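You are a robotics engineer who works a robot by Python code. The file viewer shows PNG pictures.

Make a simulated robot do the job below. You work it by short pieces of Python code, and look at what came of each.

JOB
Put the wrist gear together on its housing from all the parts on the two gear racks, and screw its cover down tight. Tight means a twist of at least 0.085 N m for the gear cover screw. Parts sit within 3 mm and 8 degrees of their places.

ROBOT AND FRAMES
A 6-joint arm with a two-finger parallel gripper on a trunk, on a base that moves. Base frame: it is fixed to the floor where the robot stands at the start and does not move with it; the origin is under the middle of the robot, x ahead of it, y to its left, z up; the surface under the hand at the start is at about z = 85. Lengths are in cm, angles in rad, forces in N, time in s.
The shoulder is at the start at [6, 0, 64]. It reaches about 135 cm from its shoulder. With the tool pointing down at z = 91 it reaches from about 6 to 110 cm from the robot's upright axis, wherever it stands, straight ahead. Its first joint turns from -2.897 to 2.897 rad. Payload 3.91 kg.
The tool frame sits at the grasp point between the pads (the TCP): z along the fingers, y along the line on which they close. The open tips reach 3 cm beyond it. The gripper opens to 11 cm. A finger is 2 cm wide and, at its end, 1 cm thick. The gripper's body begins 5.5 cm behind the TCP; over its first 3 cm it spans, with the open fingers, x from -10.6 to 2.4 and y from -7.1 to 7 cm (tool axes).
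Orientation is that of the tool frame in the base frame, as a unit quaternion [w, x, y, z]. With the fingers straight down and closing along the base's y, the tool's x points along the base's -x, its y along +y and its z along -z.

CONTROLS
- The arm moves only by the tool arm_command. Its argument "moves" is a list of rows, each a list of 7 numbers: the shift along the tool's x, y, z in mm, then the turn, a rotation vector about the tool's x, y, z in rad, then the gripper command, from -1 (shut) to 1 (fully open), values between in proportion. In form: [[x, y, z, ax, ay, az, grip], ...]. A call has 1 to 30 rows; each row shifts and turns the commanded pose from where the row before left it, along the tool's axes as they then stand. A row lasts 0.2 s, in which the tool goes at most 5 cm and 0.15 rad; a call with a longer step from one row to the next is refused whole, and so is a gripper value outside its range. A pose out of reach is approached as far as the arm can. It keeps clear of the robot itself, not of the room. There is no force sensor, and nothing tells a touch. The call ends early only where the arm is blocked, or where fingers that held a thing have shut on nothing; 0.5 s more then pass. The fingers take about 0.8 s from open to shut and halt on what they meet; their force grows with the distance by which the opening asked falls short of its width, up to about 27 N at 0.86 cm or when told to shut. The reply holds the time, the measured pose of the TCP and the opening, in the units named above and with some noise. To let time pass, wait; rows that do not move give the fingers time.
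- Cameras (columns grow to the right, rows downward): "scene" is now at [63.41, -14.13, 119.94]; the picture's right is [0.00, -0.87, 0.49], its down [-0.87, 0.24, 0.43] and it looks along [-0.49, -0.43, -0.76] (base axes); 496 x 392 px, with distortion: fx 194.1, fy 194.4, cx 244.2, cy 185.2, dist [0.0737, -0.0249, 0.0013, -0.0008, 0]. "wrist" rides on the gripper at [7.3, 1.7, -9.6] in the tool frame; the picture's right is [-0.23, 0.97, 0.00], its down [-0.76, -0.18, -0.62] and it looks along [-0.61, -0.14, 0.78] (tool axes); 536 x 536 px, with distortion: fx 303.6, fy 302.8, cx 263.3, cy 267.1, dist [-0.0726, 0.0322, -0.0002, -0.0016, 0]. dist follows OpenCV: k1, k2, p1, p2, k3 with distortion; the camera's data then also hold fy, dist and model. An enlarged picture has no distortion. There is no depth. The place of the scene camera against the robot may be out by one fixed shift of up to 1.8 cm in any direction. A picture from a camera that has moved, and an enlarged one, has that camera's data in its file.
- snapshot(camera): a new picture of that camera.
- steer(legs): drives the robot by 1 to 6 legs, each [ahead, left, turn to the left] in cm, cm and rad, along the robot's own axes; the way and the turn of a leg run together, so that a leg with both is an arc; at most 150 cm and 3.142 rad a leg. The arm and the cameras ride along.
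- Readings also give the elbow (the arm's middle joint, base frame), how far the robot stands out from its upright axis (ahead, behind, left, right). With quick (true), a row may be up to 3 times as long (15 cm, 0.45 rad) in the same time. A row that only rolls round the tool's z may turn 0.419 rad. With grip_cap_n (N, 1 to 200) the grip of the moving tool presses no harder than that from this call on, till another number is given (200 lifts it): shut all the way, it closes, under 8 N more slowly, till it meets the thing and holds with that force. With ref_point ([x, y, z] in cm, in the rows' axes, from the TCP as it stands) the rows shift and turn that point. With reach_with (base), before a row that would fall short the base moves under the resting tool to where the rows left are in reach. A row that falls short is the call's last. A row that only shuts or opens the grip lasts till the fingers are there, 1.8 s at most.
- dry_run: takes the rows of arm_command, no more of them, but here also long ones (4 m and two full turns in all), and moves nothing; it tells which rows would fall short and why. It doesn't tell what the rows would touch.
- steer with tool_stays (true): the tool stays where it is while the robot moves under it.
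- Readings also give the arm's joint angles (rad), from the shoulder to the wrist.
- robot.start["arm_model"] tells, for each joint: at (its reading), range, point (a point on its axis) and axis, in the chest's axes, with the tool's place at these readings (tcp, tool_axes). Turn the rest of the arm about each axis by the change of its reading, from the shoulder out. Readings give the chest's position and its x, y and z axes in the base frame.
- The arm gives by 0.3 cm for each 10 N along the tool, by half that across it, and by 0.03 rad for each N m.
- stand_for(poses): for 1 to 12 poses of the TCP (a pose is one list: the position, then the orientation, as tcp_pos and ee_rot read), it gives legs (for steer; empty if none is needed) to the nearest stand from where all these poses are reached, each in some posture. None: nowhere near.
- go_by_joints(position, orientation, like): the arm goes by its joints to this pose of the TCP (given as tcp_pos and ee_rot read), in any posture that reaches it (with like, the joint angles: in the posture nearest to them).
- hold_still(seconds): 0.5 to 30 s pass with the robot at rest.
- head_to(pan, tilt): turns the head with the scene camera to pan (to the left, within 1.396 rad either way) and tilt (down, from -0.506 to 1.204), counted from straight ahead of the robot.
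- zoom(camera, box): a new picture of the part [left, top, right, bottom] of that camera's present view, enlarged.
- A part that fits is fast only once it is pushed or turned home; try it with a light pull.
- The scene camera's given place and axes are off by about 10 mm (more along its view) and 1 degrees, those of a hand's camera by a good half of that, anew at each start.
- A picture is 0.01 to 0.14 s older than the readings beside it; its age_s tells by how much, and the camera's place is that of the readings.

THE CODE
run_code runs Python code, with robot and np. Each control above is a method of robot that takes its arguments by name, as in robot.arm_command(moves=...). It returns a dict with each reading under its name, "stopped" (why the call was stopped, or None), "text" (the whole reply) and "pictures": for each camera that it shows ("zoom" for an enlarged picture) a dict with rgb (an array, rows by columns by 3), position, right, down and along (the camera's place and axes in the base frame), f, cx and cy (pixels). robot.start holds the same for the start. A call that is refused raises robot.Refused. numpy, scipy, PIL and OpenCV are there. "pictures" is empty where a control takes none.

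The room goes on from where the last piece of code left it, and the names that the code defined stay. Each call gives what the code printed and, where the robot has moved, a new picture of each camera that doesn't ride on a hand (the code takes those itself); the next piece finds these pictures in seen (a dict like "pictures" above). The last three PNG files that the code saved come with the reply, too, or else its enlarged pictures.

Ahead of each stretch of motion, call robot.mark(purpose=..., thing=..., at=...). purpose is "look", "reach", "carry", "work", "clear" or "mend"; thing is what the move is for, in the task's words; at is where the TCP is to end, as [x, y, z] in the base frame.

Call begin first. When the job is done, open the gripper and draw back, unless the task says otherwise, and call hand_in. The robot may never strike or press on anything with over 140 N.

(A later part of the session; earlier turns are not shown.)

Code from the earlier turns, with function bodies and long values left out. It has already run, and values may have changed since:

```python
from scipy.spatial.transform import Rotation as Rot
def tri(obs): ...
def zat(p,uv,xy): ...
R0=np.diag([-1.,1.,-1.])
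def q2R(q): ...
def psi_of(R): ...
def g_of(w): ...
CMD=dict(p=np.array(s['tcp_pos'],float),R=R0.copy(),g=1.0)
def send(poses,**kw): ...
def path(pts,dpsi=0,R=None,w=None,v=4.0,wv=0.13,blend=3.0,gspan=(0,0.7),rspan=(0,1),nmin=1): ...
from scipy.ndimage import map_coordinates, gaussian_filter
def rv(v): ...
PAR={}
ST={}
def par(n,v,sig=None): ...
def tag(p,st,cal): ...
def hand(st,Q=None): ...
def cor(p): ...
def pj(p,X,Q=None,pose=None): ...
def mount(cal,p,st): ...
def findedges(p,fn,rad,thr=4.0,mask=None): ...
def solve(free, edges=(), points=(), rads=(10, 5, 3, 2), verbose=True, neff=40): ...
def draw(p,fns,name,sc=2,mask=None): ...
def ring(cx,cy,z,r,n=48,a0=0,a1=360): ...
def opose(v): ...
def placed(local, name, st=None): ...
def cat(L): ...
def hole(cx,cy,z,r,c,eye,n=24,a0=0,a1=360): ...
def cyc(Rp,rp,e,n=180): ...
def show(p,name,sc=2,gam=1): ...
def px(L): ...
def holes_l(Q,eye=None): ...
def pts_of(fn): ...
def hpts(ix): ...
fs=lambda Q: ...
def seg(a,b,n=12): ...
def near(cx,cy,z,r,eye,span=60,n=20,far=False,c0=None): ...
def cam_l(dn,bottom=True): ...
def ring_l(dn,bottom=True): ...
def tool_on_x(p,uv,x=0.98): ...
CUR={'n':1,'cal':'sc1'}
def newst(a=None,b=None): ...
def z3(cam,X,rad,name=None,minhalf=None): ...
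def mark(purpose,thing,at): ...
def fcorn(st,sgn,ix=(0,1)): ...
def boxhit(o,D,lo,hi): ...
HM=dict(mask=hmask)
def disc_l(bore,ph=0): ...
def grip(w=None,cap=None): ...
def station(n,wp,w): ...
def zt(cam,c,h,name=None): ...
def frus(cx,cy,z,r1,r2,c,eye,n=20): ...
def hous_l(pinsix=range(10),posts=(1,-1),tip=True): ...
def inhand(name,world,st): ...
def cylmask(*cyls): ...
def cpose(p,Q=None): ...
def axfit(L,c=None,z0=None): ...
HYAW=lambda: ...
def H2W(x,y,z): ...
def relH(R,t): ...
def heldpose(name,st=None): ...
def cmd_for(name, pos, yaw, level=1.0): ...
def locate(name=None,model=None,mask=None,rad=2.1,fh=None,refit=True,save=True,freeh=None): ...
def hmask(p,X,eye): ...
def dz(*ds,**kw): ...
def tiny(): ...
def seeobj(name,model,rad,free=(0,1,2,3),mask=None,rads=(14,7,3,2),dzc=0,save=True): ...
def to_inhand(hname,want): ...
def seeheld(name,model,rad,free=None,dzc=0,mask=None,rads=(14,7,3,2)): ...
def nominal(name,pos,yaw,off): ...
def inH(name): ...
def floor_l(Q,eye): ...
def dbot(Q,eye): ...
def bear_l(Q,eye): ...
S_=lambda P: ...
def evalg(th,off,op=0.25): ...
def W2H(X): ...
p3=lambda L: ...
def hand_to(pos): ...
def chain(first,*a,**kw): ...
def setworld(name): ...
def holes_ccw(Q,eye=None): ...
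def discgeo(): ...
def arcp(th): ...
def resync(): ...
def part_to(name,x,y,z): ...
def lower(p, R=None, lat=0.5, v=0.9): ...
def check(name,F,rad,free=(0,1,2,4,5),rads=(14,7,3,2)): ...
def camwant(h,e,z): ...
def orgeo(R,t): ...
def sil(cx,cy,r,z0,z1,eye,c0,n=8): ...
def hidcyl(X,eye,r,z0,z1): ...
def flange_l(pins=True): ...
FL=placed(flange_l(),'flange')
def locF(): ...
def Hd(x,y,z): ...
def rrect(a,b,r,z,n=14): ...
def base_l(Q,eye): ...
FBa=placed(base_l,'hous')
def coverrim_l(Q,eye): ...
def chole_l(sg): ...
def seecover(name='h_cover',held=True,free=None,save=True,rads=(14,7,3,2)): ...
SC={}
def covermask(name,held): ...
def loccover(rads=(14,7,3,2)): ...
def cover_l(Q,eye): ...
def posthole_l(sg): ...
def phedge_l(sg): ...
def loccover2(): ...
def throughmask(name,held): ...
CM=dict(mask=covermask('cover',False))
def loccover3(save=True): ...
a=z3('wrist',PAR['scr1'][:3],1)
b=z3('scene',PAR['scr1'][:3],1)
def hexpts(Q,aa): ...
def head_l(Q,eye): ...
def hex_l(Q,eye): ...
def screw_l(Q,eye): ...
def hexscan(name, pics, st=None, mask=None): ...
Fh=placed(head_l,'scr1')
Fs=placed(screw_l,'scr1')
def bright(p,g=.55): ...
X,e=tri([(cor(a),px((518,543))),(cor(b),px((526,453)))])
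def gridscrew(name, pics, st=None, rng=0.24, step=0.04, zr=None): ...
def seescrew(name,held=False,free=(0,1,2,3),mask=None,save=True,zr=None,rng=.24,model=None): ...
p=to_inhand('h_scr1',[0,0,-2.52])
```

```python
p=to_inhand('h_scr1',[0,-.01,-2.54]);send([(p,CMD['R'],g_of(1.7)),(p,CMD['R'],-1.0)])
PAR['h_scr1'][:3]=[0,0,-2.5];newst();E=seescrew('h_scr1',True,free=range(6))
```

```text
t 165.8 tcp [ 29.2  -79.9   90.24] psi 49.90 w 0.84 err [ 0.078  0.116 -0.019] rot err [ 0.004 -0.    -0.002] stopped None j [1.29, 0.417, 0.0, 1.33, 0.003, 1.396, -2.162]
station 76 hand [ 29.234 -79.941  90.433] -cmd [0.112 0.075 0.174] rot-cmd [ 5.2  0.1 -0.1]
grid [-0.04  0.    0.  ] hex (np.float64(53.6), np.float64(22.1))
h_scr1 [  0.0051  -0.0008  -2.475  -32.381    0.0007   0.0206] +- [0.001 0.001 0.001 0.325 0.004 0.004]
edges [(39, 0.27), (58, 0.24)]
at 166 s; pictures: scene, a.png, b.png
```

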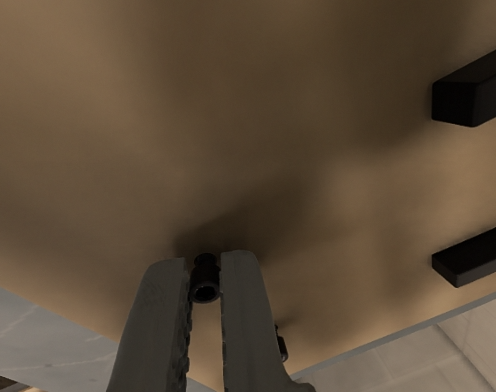

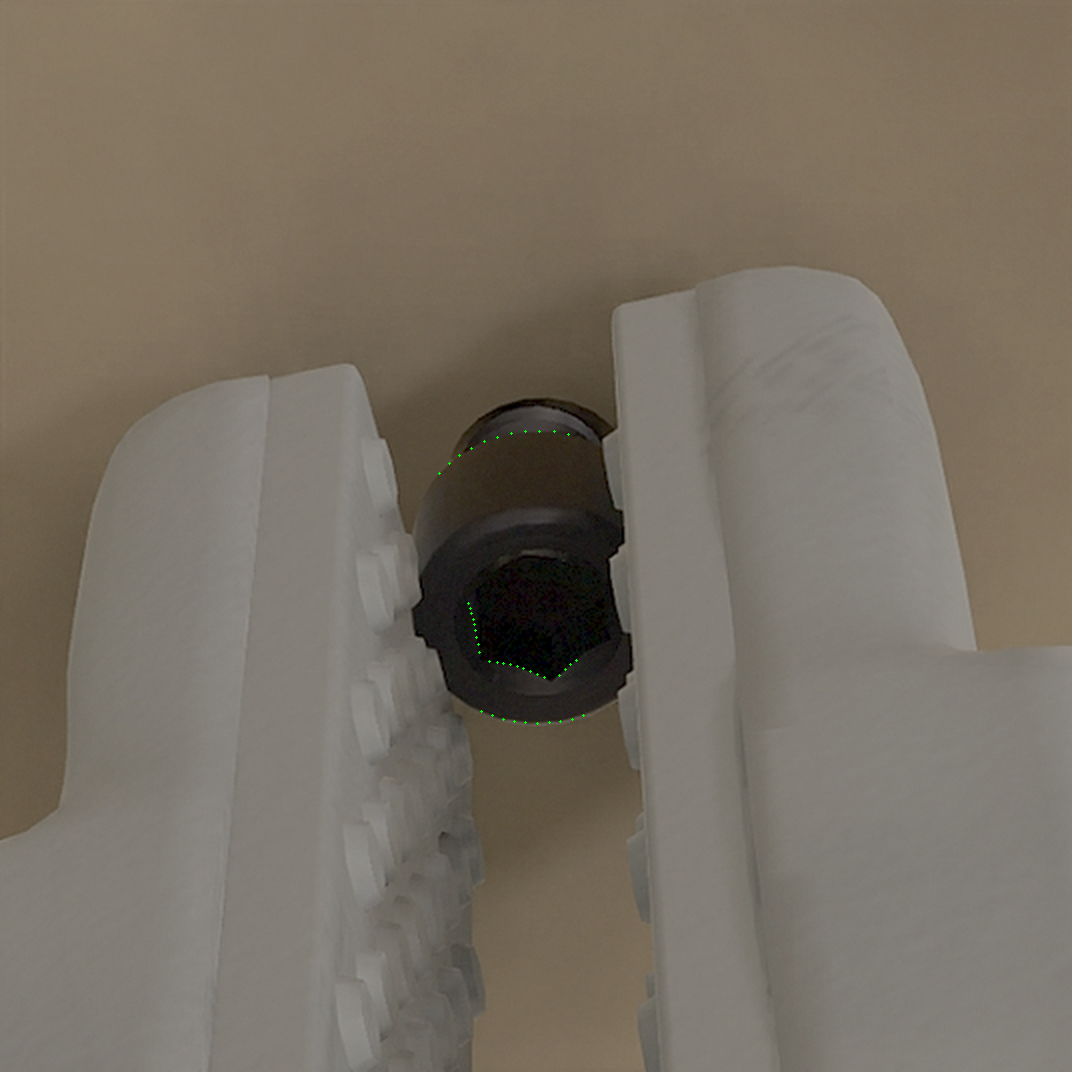

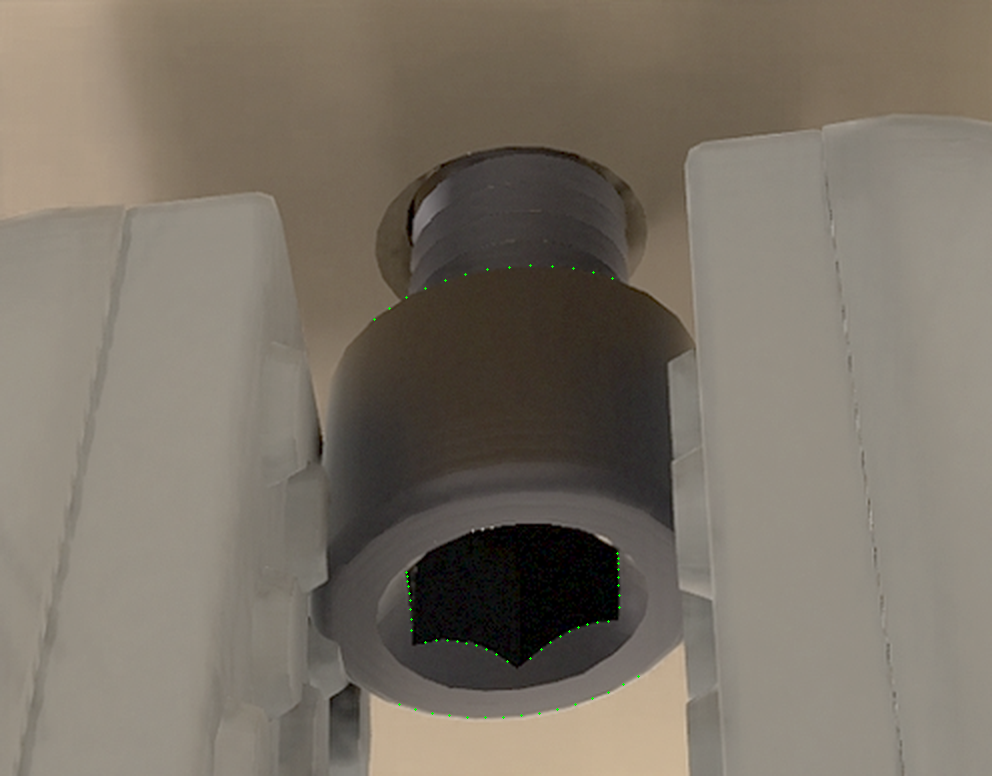

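```python
c=CMD['p'].copy();off=np.array([.15,.25,.15]);p=H2W(-6.44,-.015,4.9)+[0,0,2.475]-off
mark('carry','first cover screw',p-[0,0,2.2])
zt_=p[2]+1.2
poses=path([[c[0],c[1],zt_],[p[0],p[1],zt_],p],dpsi=108-psi_of(CMD['R']),v=3.6,blend=4.5,rspan=(.15,.9))
send(poses);newst()
c_=heldpose('h_scr1')[1]-[0,0,1.1];a=z3('wrist',c_,1.3);b=z3('scene',c_,1.5);show(a,'a.png',gam=.6);show(b,'b.png',gam=.6);show(CUR['wrist'],'c.png')
```

```text
t 169.3 tcp [ 40.39 -54.34  98.38] psi 107.82 w 0.84 err [ 0.045 -0.071  0.021] rot err [-0.001 -0.002 -0.003] stopped None j [1.007, 0.075, 0.0, 1.644, 0.003, 1.417, -2.89]
station 77 hand [ 40.595 -54.051  98.395] -cmd [0.25  0.218 0.036] rot-cmd [ 1.  -4.  -2.1]
at 169 s; pictures: scene, a.png, b.png, c.png
```

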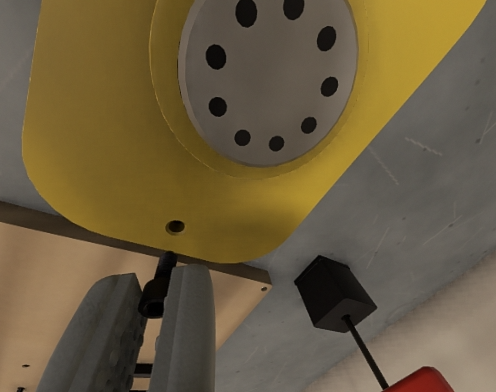

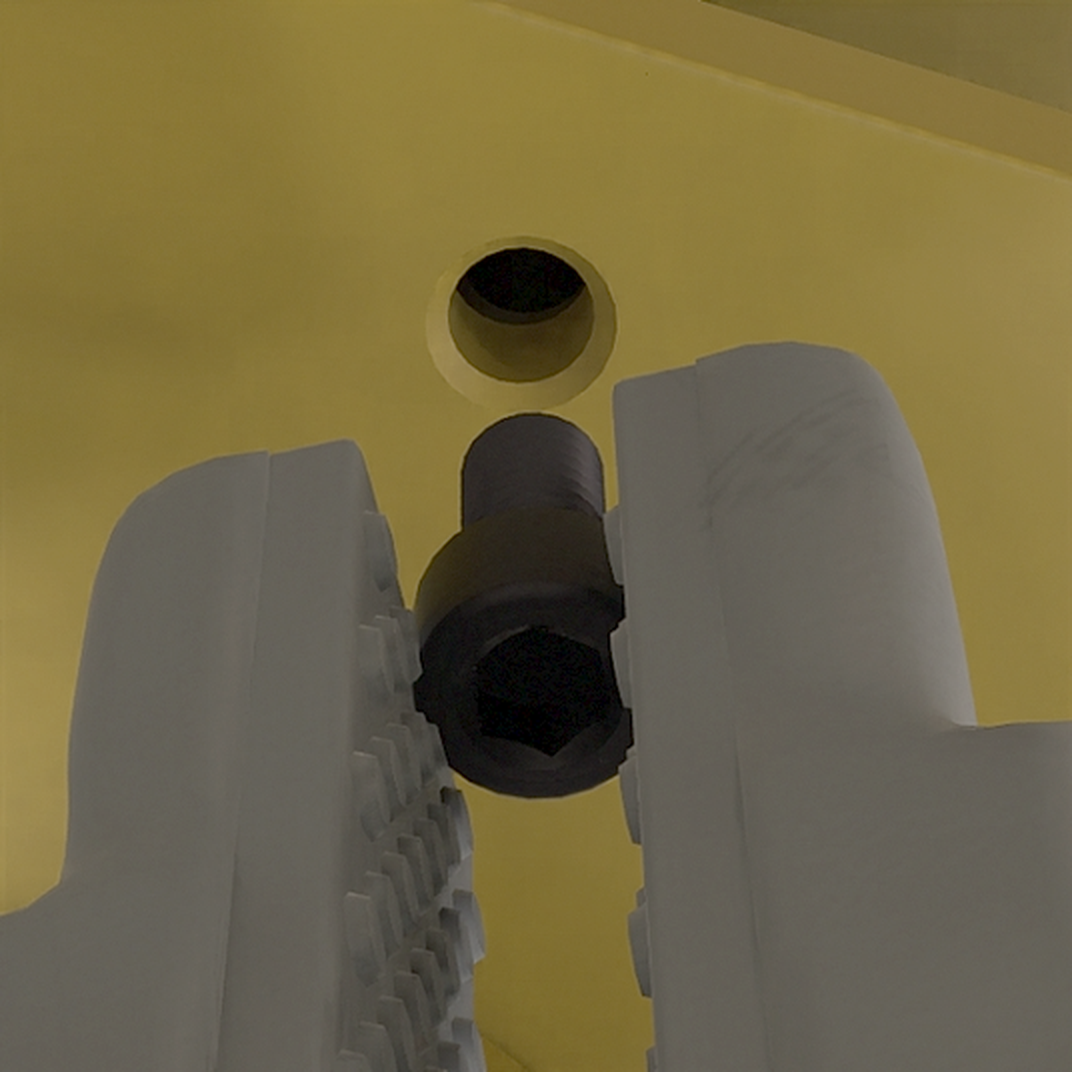

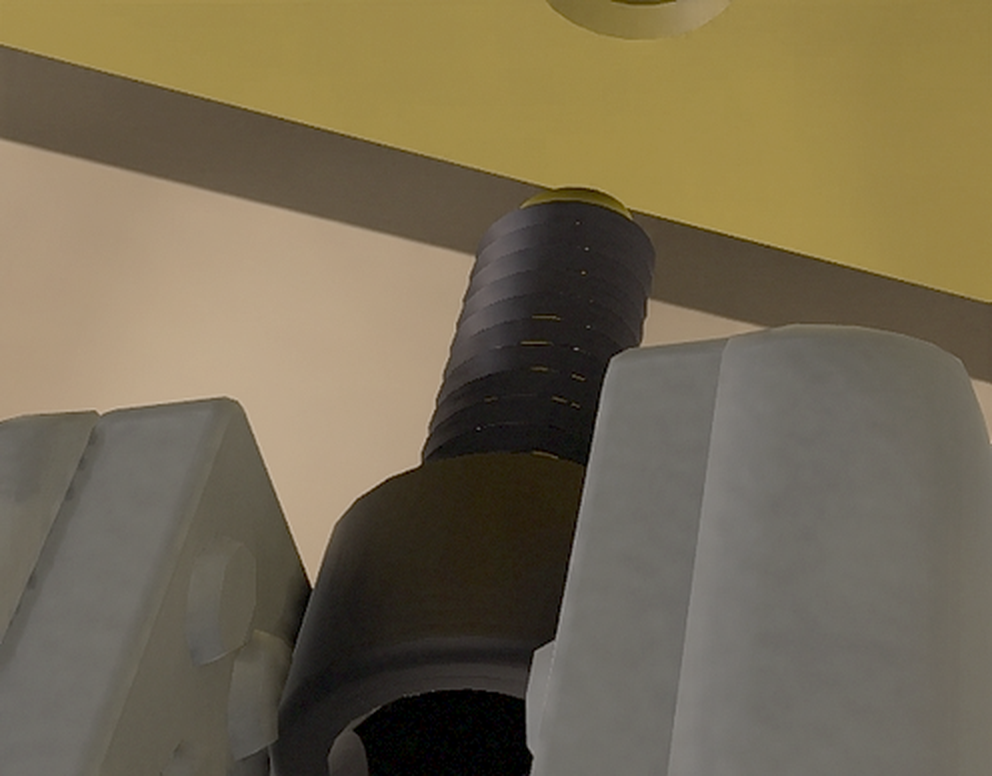

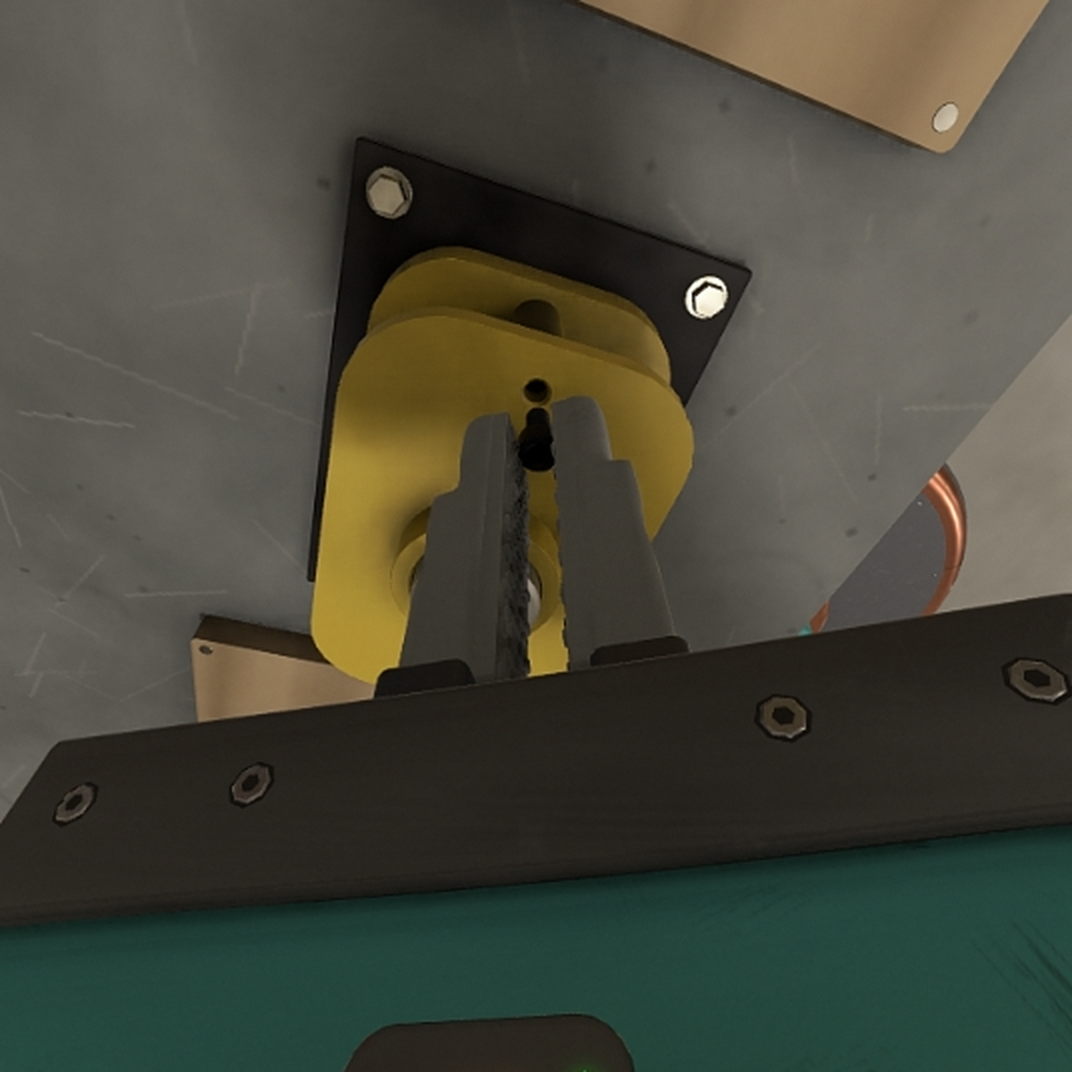

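```python
par('dsh',[.298,1.9])
def shank_l(Q,eye):
    r,L=Q['dsh'];return cat([near(0,0,-L,r,eye,span=80,n=30)]+sil(0,0,r,-L,-1.15,eye,np.zeros(2)))
def fullscrew_l(Q,eye): return cat([screw_l(Q,eye),shank_l(Q,eye)])
n=CUR['n'];c_=heldpose('h_scr1')[1]
print(zat(cor(a),px((533,475)),c_[:2])[0]-c_[2])
b2=z3('scene',c_-[0,0,.5],1.3)
G=placed(fullscrew_l,'h_scr1',n);G0=placed(screw_l,'h_scr1',n);PAR['h_scr1'][4:]=0
solve([('h_scr1',[0,1,2,3])],[(a,G0,HM),(b2,G0,HM)],rads=(8,4,2))
PAR['dsh'][1]=c_[2]-zat(cor(a),px((533,475)),c_[:2])[0]
solve(['h_scr1','dsh'],[(a,G,HM),(b,G,HM),(b2,G,HM)],rads=(8,5,3,2))
draw(bright(a),[G],'a.png',mask=hmask);draw(bright(b),[G],'b.png',mask=hmask)
SC['key77']=zt('scene',(360,330),70)
```

```text
-1.7842691584121155
h_scr1 [  0.0024   0.0029  -2.4752 -32.384    0.       0.    ] +- [0.001 0.001 0.001 0.391]
edges [(33, 0.39), (32, 0.39)]
h_scr1 [  0.0037   0.0027  -2.4748 -32.1893  -0.0017   0.0038] +- [0.001 0.001 0.001 0.411 0.001 0.001]
dsh [0.3032 1.7531] +- [0.001 0.002]
edges [(57, 0.31), (56, 0.11), (56, 0.27)]
at 169 s; pictures: a.png, b.png
```

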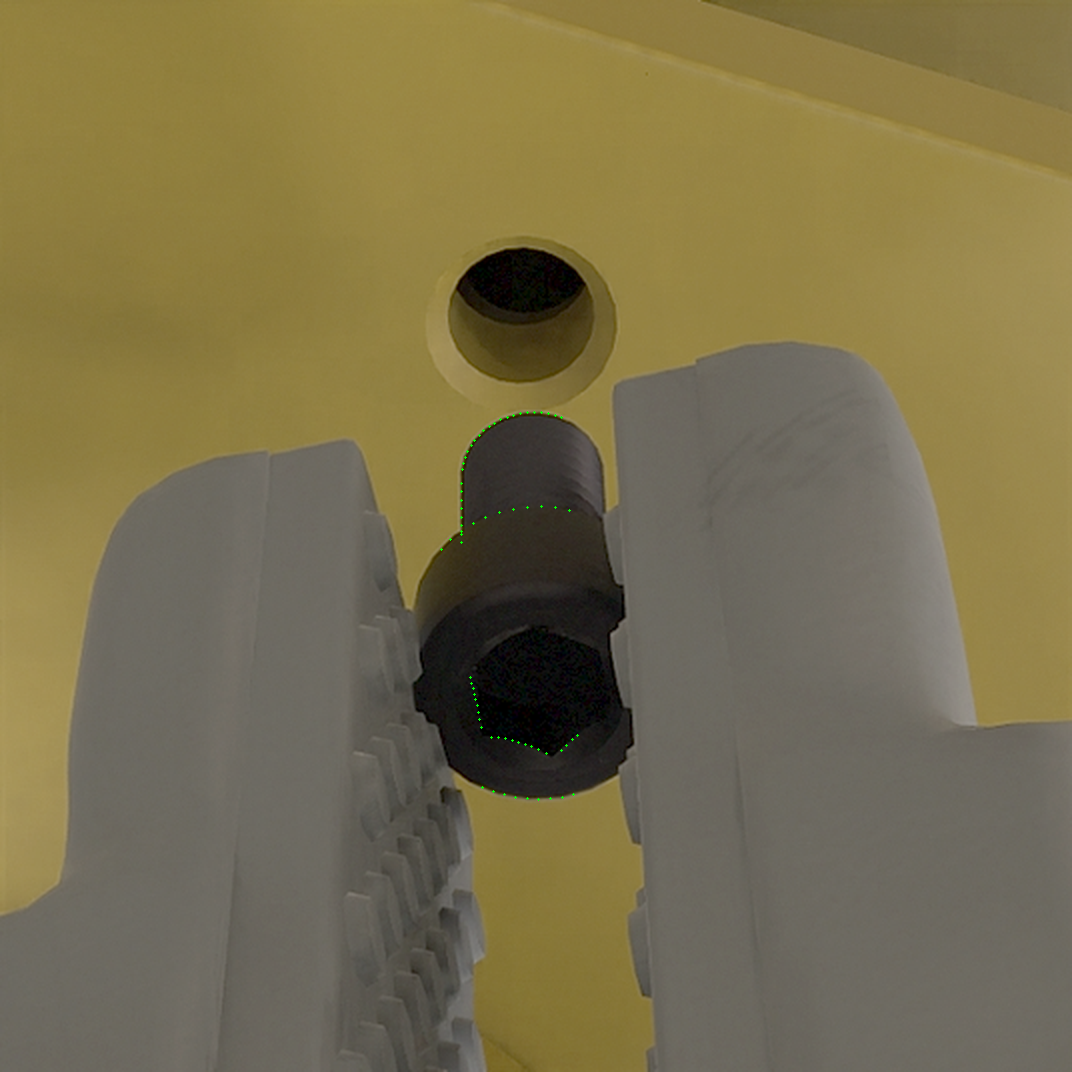

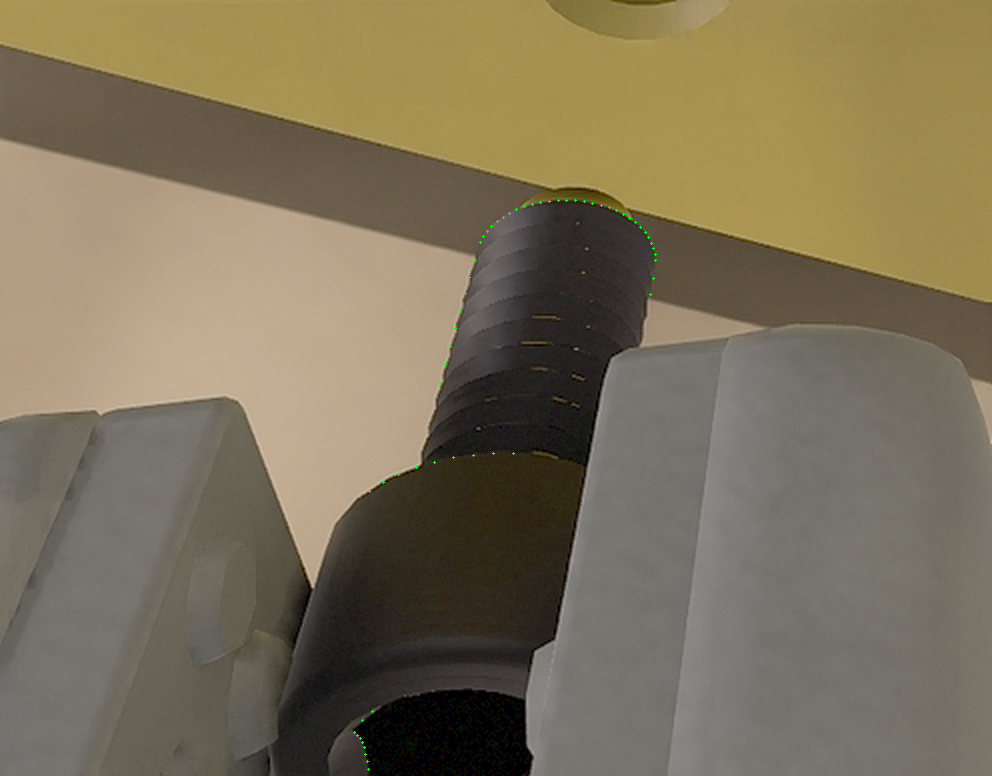

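```python
def hubmask(p,X,eye):
    ok=hmask(p,X,eye);R,t=opose(PAR['hous']);o=R.T@(eye-t);D=(X-eye)@R
    for z,r in ((1.6,2.8),(2.2,2.8),(2.9,2.8),(3.3,2.1),(3.7,2.1)):
        k=(z-o[2])/D[:,2];Y=o+k[:,None]*D;ok&=~((k>0)&(k<.995)&(np.hypot(Y[:,0],Y[:,1])<r))
    return ok
BM=dict(mask=hubmask)
def rimfar_l(Q,eye):
    X,T=cat(rrect(*Q['dcr'],0,n=20));return X,T
FCr=placed(rimfar_l,'cover')
def topmask(p,X,eye): return hmask(p,X,eye)&(X[:,2]>PAR['flange'][2]-.3)
def inview(cam,X,m=5):
    p=CUR[cam];R,t=cpose(p);X=np.array(X)[None];u=pj(p,X)[0];Hh,Ww=p['rgb'].shape[:2];return bool(hmask(p,X,t)[0]) and m<u[0]<Ww-m and m<u[1]<Hh-m
def lochand(sg=None,freecover=True,save=True):
    n=CUR['n'];st='st%d'%n;Ec=[(CUR['wrist'],FCr,BM),(CUR['scene'],FCr,BM)];Eb=[(CUR['wrist'],FBa,CM),(CUR['scene'],FBa,CM)];Ef=[]
    for cam in ('wrist','scene'):
        if inview(cam,PAR['flange'][:3],-10): Ef.append((z3(cam,PAR['flange'][:3],2.4),FL,dict(mask=topmask)))
    solve([(st,[0,1,2])],Ec+Eb,rads=(6,4,3),verbose=False)
    for sx in (1,-1):
        for sy in (1,-1):
            X=H2W(sx*8.76,sy*5.74,-5.4)
            if inview('wrist',X) and CM['mask'](CUR['wrist'],X[None],cpose(CUR['wrist'])[1])[0]: Eb.append((z3('wrist',X,2.2),FBa,CM))
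    if sg is not None:
        for cam in ('wrist','scene'):
            X=H2W(sg*6.42,0,1.5)
            if inview(cam,X): Ec.append((z3(cam,X,.8),placed(chole_l(sg),'cover'),dict(mask=SHM)))
    solve([st]+([('cover',[0,1,3])] if freecover else [])+([('flange',[0,1,3])] if Ef and freecover else []),Ec+Eb+Ef,rads=(6,4,3,2),verbose=False)
    R,t=hand(n);print('hand',t,'-cmd',t-CMD['p'],'rot-cmd',np.round(Rot.from_matrix(R@CMD['R'].T).as_rotvec()*1000,1),'in housing',relH(R@R0,t));inH('cover')
    if save: draw(CUR['wrist'],[FCr,FBa],'c.png',mask=hubmask)
    return Ec,Eb,Ef
SHM=cylmask(('h_scr1',True,0,.33,-1.85,-.6),('h_scr1',True,0,.53,-.6,0))
Ec,Eb,Ef=lochand(-1)
print('screw',relH(*heldpose('h_scr1')))
draw(Ec[2][0],[Ec[2][1],placed(phedge_l(-1),'hous')],'a.png');draw(CUR['scene'],[FCr,FL,Ec[3][1]],'b.png',mask=hmask)
```

```text
hand [ 40.46  -54.07   98.419] -cmd [0.115 0.199 0.059] rot-cmd [ 1.1 -4.3  2.9] in housing [-6.497  0.008  7.284 30.389 -3.993 -1.953]
cover in housing [-0.005  0.005  1.516  0.318 -2.096  0.185]
screw [-6.49   0.003  4.81  -1.801 -7.409  0.482]
at 169 s; pictures: c.png, a.png, b.png
```

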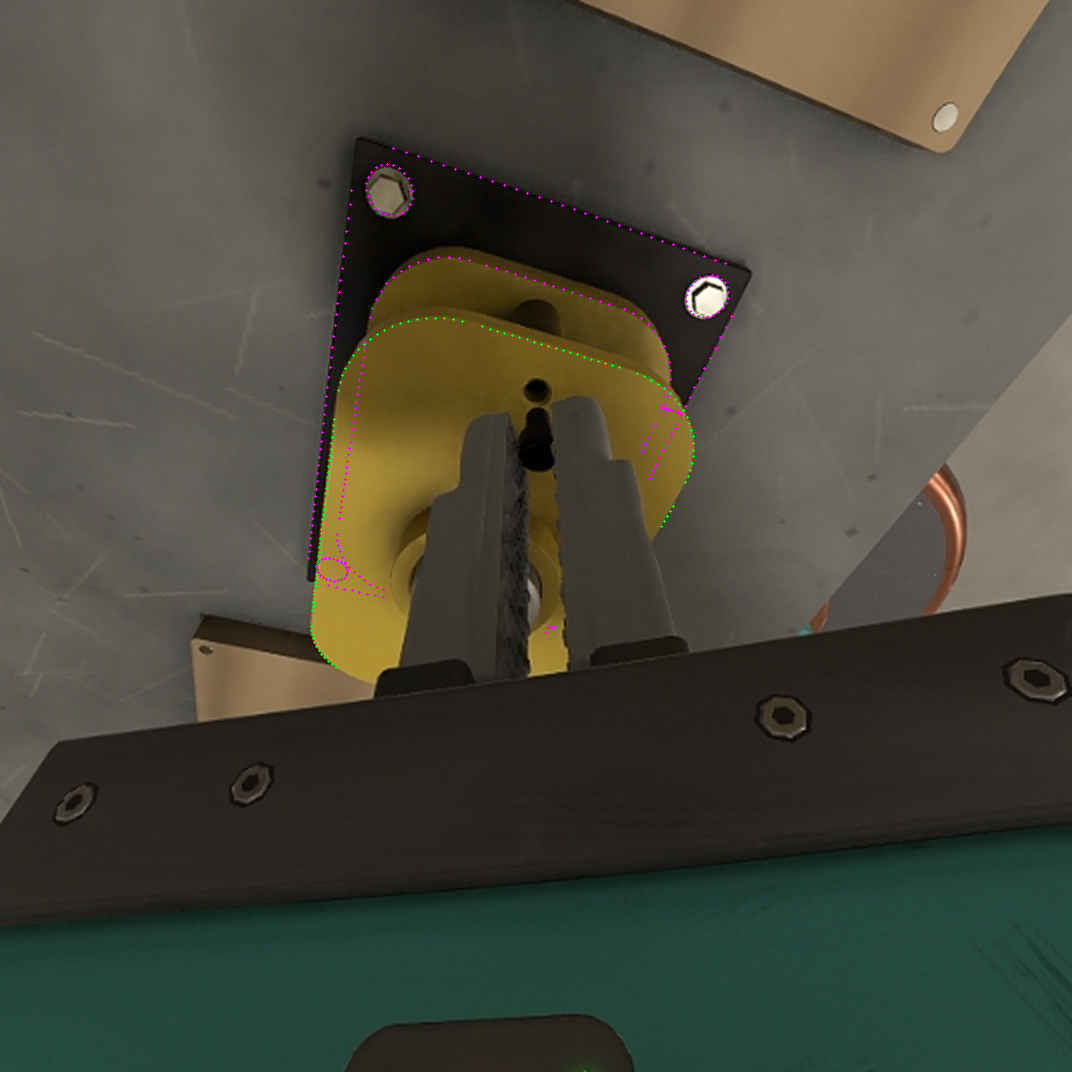

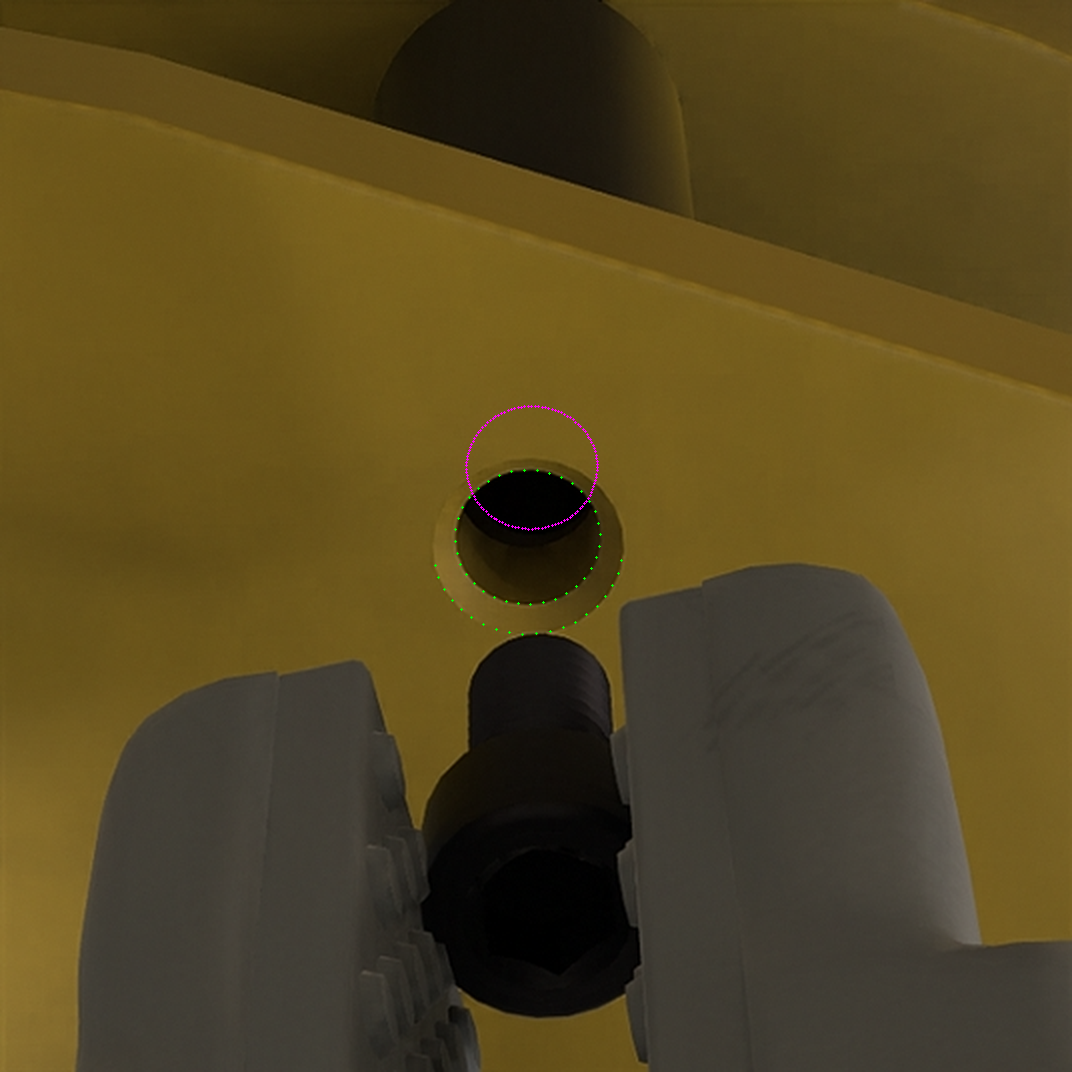

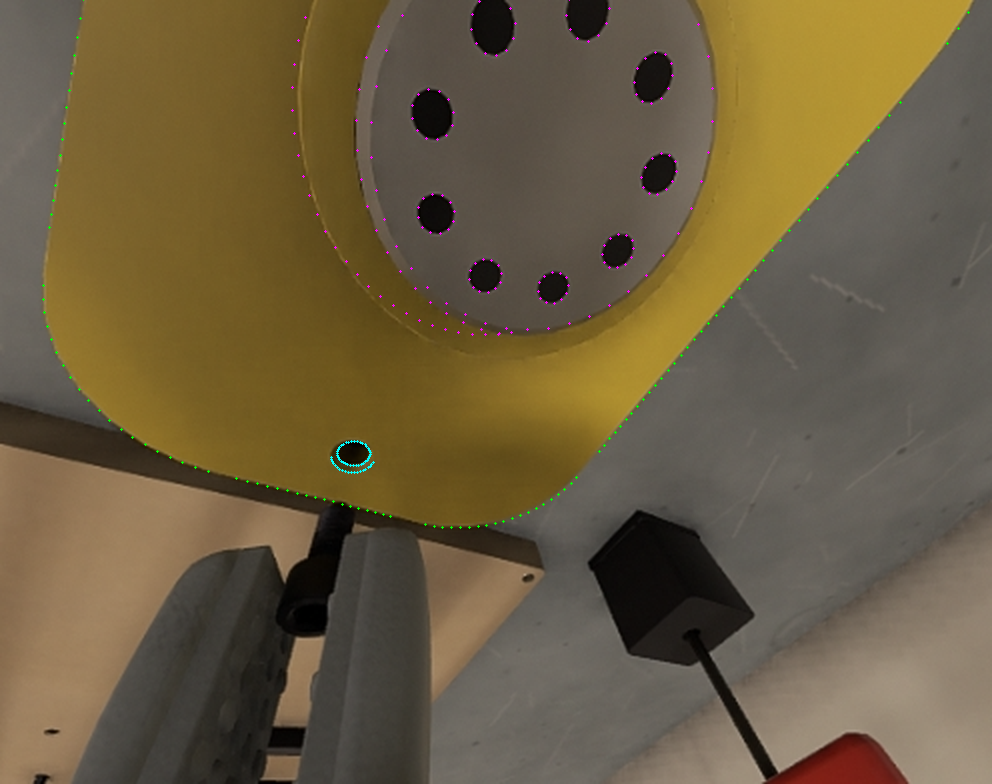

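```python
def incover(name,z=0,held=True):
    R,t=heldpose(name) if held else opose(PAR[name]);Rc,tc=opose(PAR['cover']);return Rc.T@(t+R@[0,0,z]-tc)
print(incover('h_scr1'),incover('h_scr1',-1.8))
Rc,tc=opose(PAR['cover']);yaw=HYAW()+relH(*heldpose('h_scr1'))[3]
p,R=cmd_for('h_scr1',tc+Rc@[-6.41,0.015,1.25],yaw);print(p-CMD['p'],Rot.from_matrix(R@CMD['R'].T).as_rotvec())
# keep the roll axis upright: level the hand rather than the screw
Rh,th=hand(CUR['n']);zax=-Rh[:,2];R=rv(np.cross(zax,[0,0,1])*.7)@CMD['R'];print(zax,-CMD['R'][:,2])
lower(p,R=R,v=.8,lat=.7)
newst();E=seescrew('h_scr1',True,free=(0,1,2,3),rng=.08);Ec,Eb,Ef=lochand(-1);print('screw',relH(*heldpose('h_scr1')),incover('h_scr1'))
```

```text
[-6.485  0.027  3.292] [-6.486  0.017  1.492]
[ 0.049  0.065 -2.042] [ 0.002  0.007 -0.   ]
[-0.004 -0.001  1.   ] [ 0. -0.  1.]
t 170.5 tcp [ 40.52 -54.18  96.51] psi 107.73 w 0.84 err [0.126 0.024 0.193] rot err [ 0.003 -0.007 -0.005] stopped None j [1.005, 0.079, 0.0, 1.677, 0.003, 1.381, -2.889]
station 78 hand [ 40.558 -53.937  96.502] -cmd [0.164 0.268 0.185] rot-cmd [ 1.3 -5.3 -0.7]
grid [0. 0. 0.] hex (np.float64(49.3), np.float64(20.8))
h_scr1 [  0.0047  -0.0003  -2.4736 -32.0091  -0.0017   0.0038] +- [0.001 0.001 0.001 0.361]
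edges [(41, 0.22), (32, 0.26)]
hand [ 40.492 -53.956  96.468] -cmd [0.098 0.249 0.151] rot-cmd [ 0.7 -9.1 -2.3] in housing [-6.379  0.001  5.334 30.093 -5.903 -1.249]
cover in housing [ 0.022  0.047  1.516  0.251 -2.096  0.185]
screw [-6.371 -0.011  2.86  -1.917 -9.306  1.204] [-6.394 -0.034  1.343]
at 170 s; pictures: scene, a.png, b.png, c.png
```

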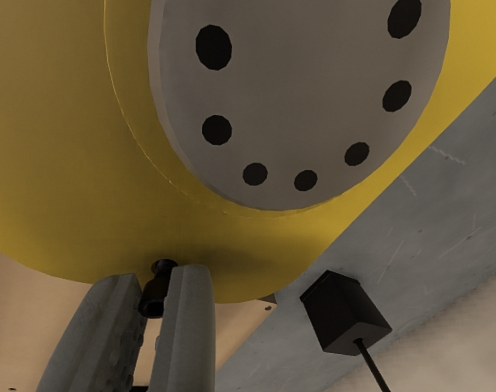

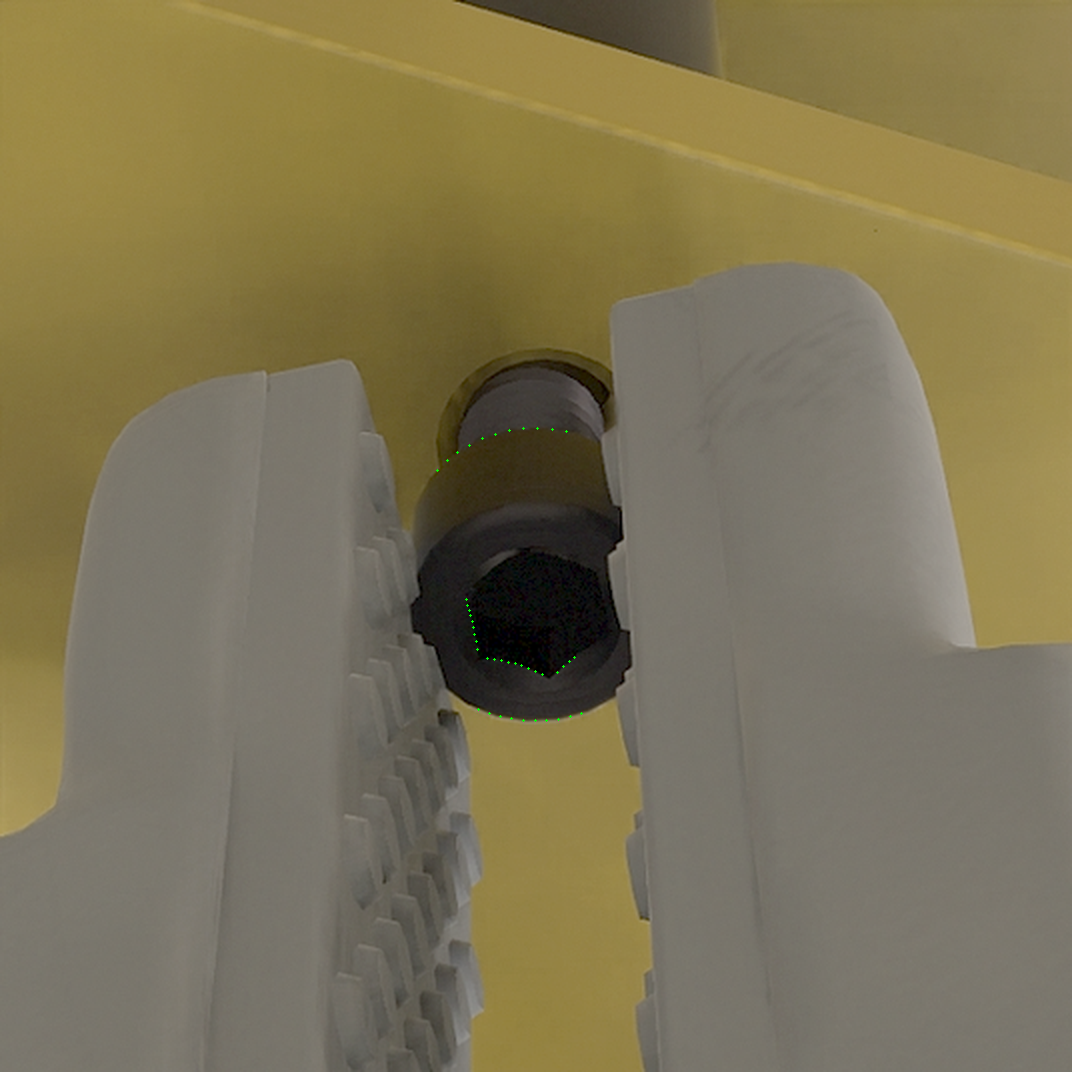

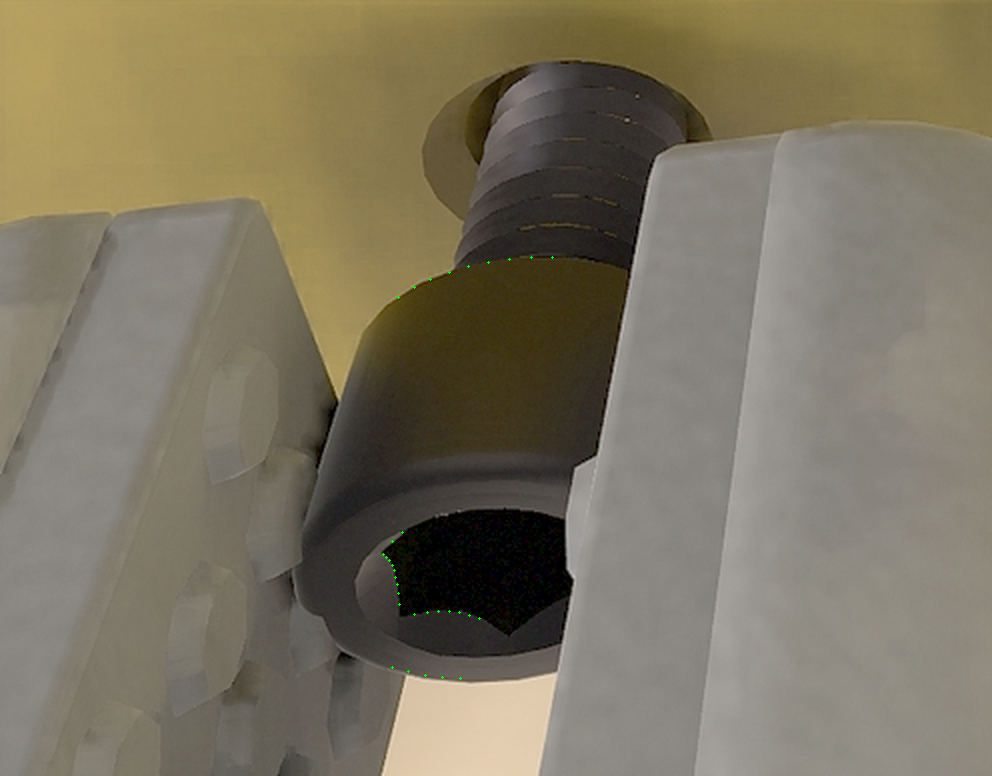

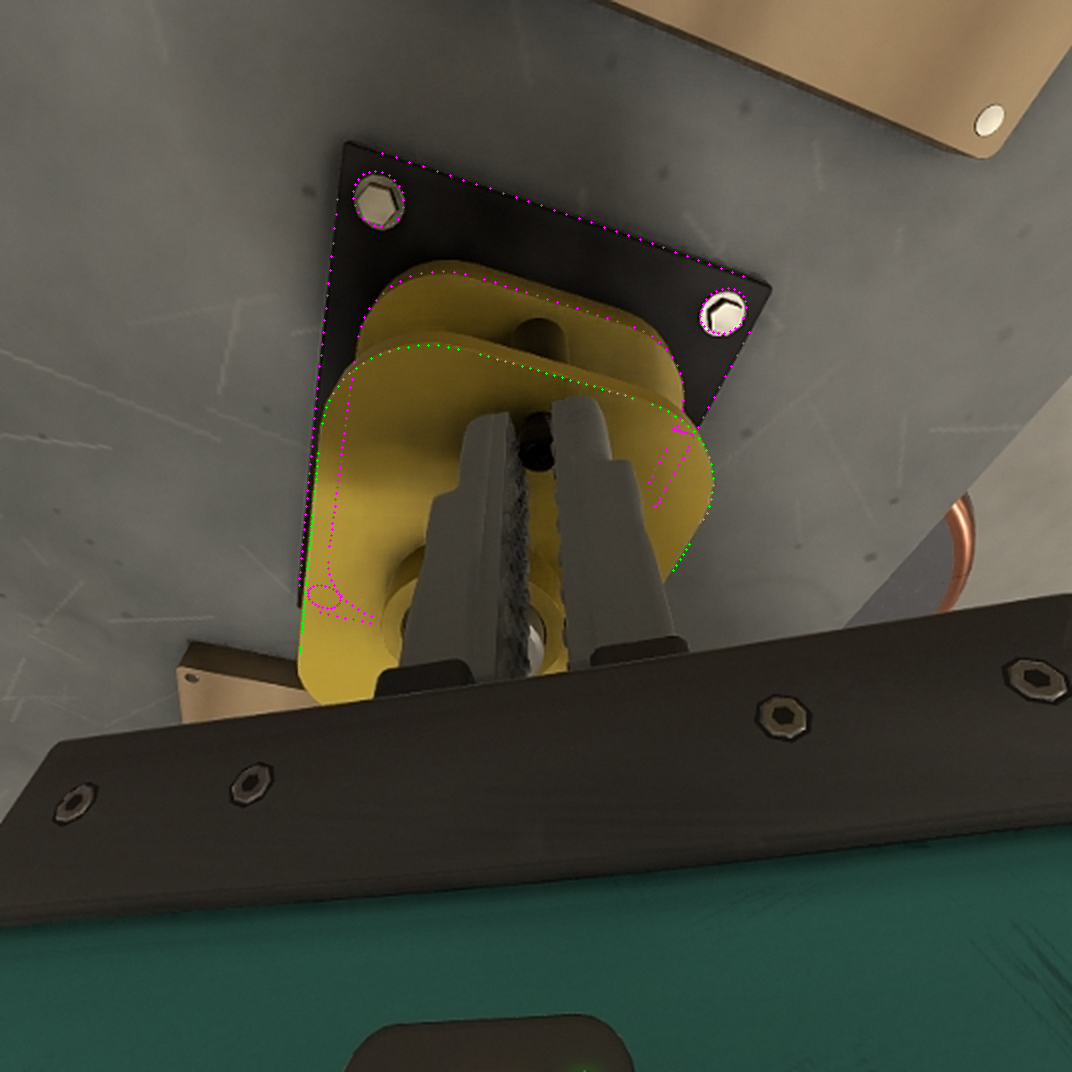

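```python
c=CMD['p'].copy();d=Hd(-.03,0.0,0) if False else (H2W(-.03,0.005,0)-H2W(0,0,0))
send([(c+d+[0,0,-z],CMD['R'],CMD['g']) for z in (.2,.4,.55)])
def chk(name='h_scr1',sg=-1,free=(0,1,2,3),save=True):
    newst();E=seescrew(name,True,free=free,rng=.12,save=save);Ec,Eb,Ef=lochand(sg,save=False);r=relH(*heldpose(name));print('screw',r,incover(name));return r
r=chk()
```

```text
t 171.2 tcp [ 40.42 -54.2   96.22] psi 107.73 w 0.84 err [0.037 0.032 0.453] rot err [-0.    -0.005 -0.005] stopped None j [1.005, 0.079, 0.0, 1.681, 0.002, 1.377, -2.889]
station 79 hand [ 40.412 -53.983  96.35 ] -cmd [0.029 0.25  0.583] rot-cmd [-0.5 -4.4 -2.4]
grid [-0.04  0.04  0.04] hex (np.float64(50.7), np.float64(22.2))
h_scr1 [  0.0145   0.0109  -2.4874 -29.8005  -0.0017   0.0038] +- [0.001 0.001 0.001 0.384]
edges [(41, 0.19), (32, 0.3)]
hand [ 40.42  -53.907  96.25 ] -cmd [0.037 0.326 0.483] rot-cmd [-3.5 -8.  -2.8] in housing [-6.346  0.082  5.116 30.061 -5.73   3.064]
cover in housing [ 0.005  0.047  1.516  0.202 -2.096  0.185]
screw [-6.347  0.085  2.628  0.259 -9.132  5.518] [-6.352  0.058  1.111]
at 171 s; pictures: scene, a.png, b.png
```

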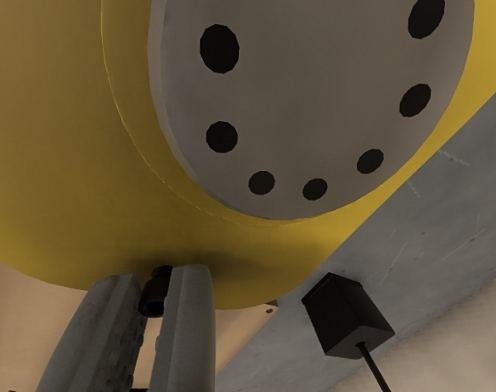

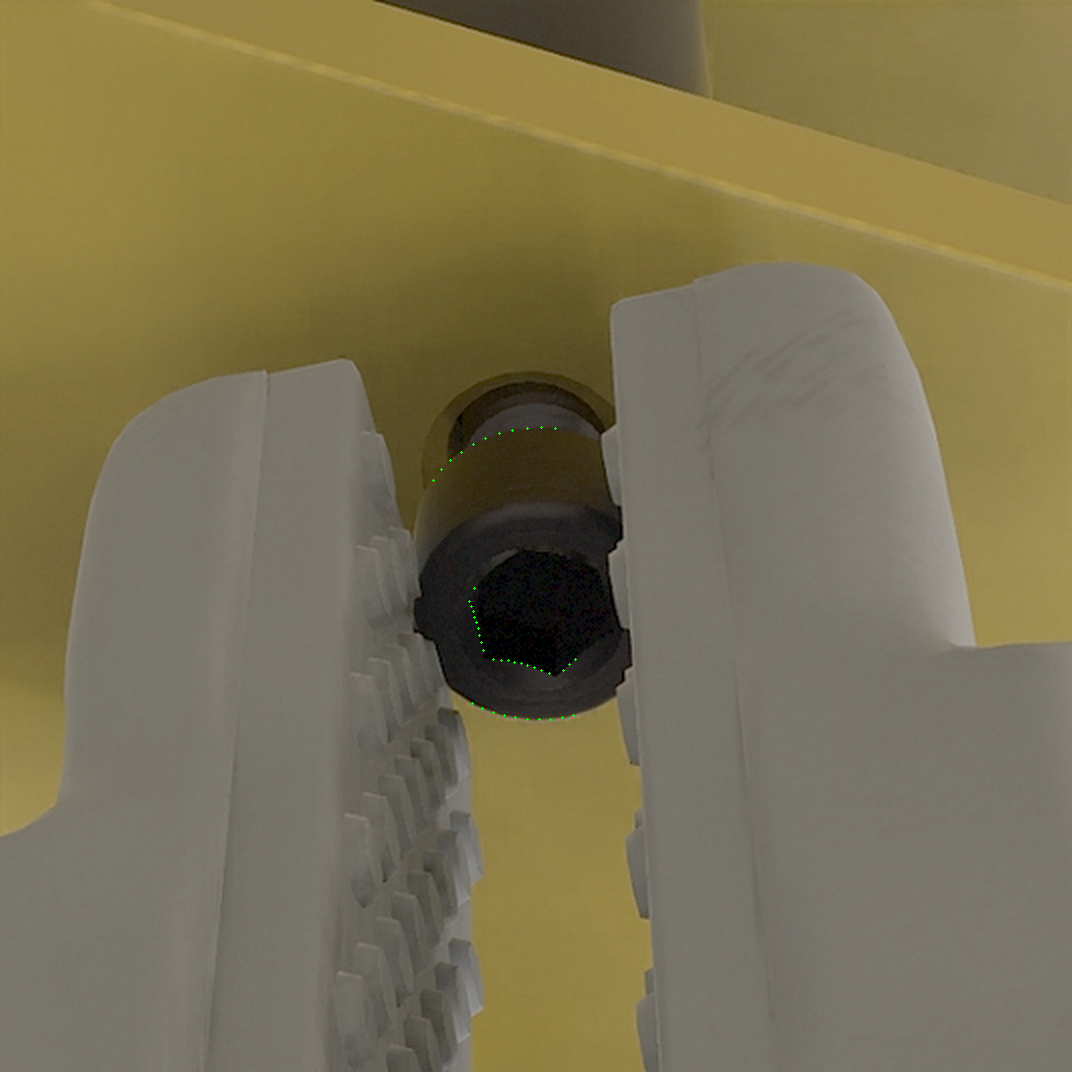

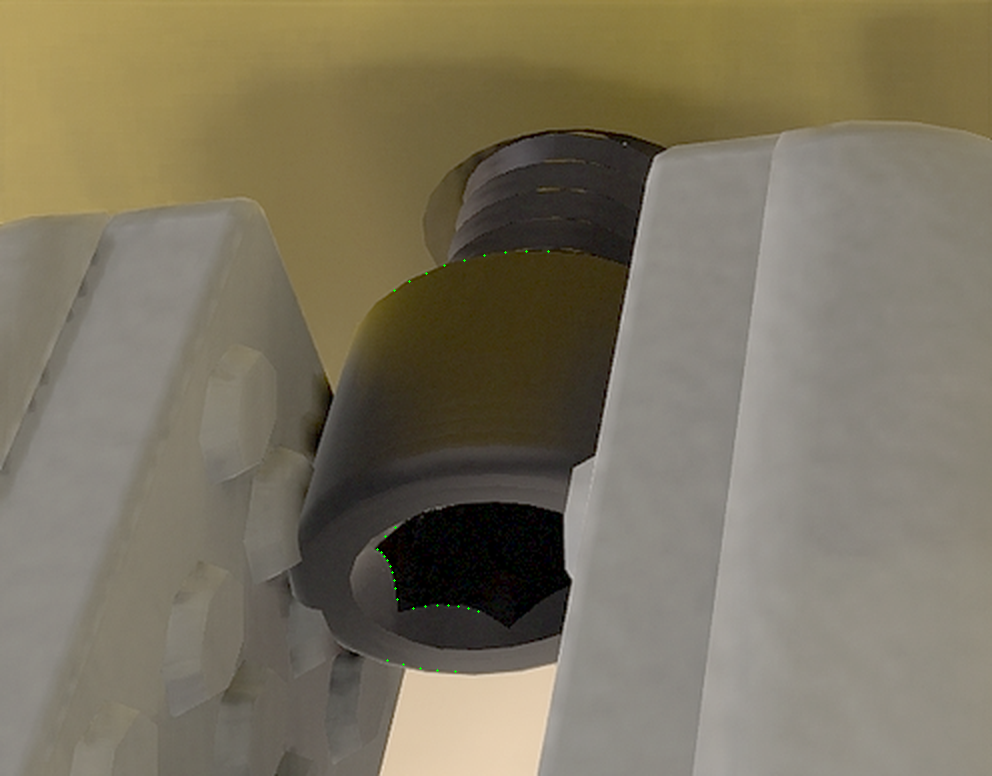

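```python
def stub_l(z0):
    return lambda Q,eye: cat([screw_l(Q,eye)]+sil(0,0,.3,z0,-1.0,eye,np.zeros(2)))
def rim_l(Q,eye):
    return cat([screw_l(Q,eye),near(0,0,0,.325,eye,span=80,n=20,far=True)])
def _hm(p,X,eye):
    R,t=hand(p['st']);o=R.T@(eye-t);D=(X-eye)@R;h=ST[p['st']]['w']/2+.04;hid=np.zeros(len(X),bool)
    for lo,hi in (([-1.05,h,-6],[1.05,h+1.15,3.03]),([-1.05,-h-1.15,-6],[1.05,-h,3.03]),([-1.1,h,-6],[1.1,h+1.65,.3]),([-1.1,-h-1.65,-6],[1.1,-h,.3]),([-10,-7.5,-8],[2.45,7.5,-5.2])):
        hid|=boxhit(o,D,lo,hi)
    return ~hid
E=seescrew('h_scr1',True,free=range(6),rng=.04,model=rim_l);print(relH(*heldpose('h_scr1')),incover('h_scr1'),incover('h_scr1',-1.2),incover('h_scr1',-1.9))
dr=robot.dry_run(moves=[[0,0,0,0,0,.39,-1]]*15);print(dr['text'])
```

```text
grid [0. 0. 0.] hex (np.float64(43.7), np.float64(18.0))
h_scr1 [  0.0161   0.0114  -2.484  -29.7436   0.0009   0.0172] +- [0.001 0.001 0.001 0.458 0.005 0.003]
edges [(69, 0.29), (64, 0.55)]
[ -6.346   0.086   2.632   0.309 -13.601  18.37 ] [-6.351  0.059  1.114] [-6.373  0.045 -0.085] [-6.385  0.037 -0.785]
every row is in reach
at 171 s; pictures: scene, a.png, b.png
```

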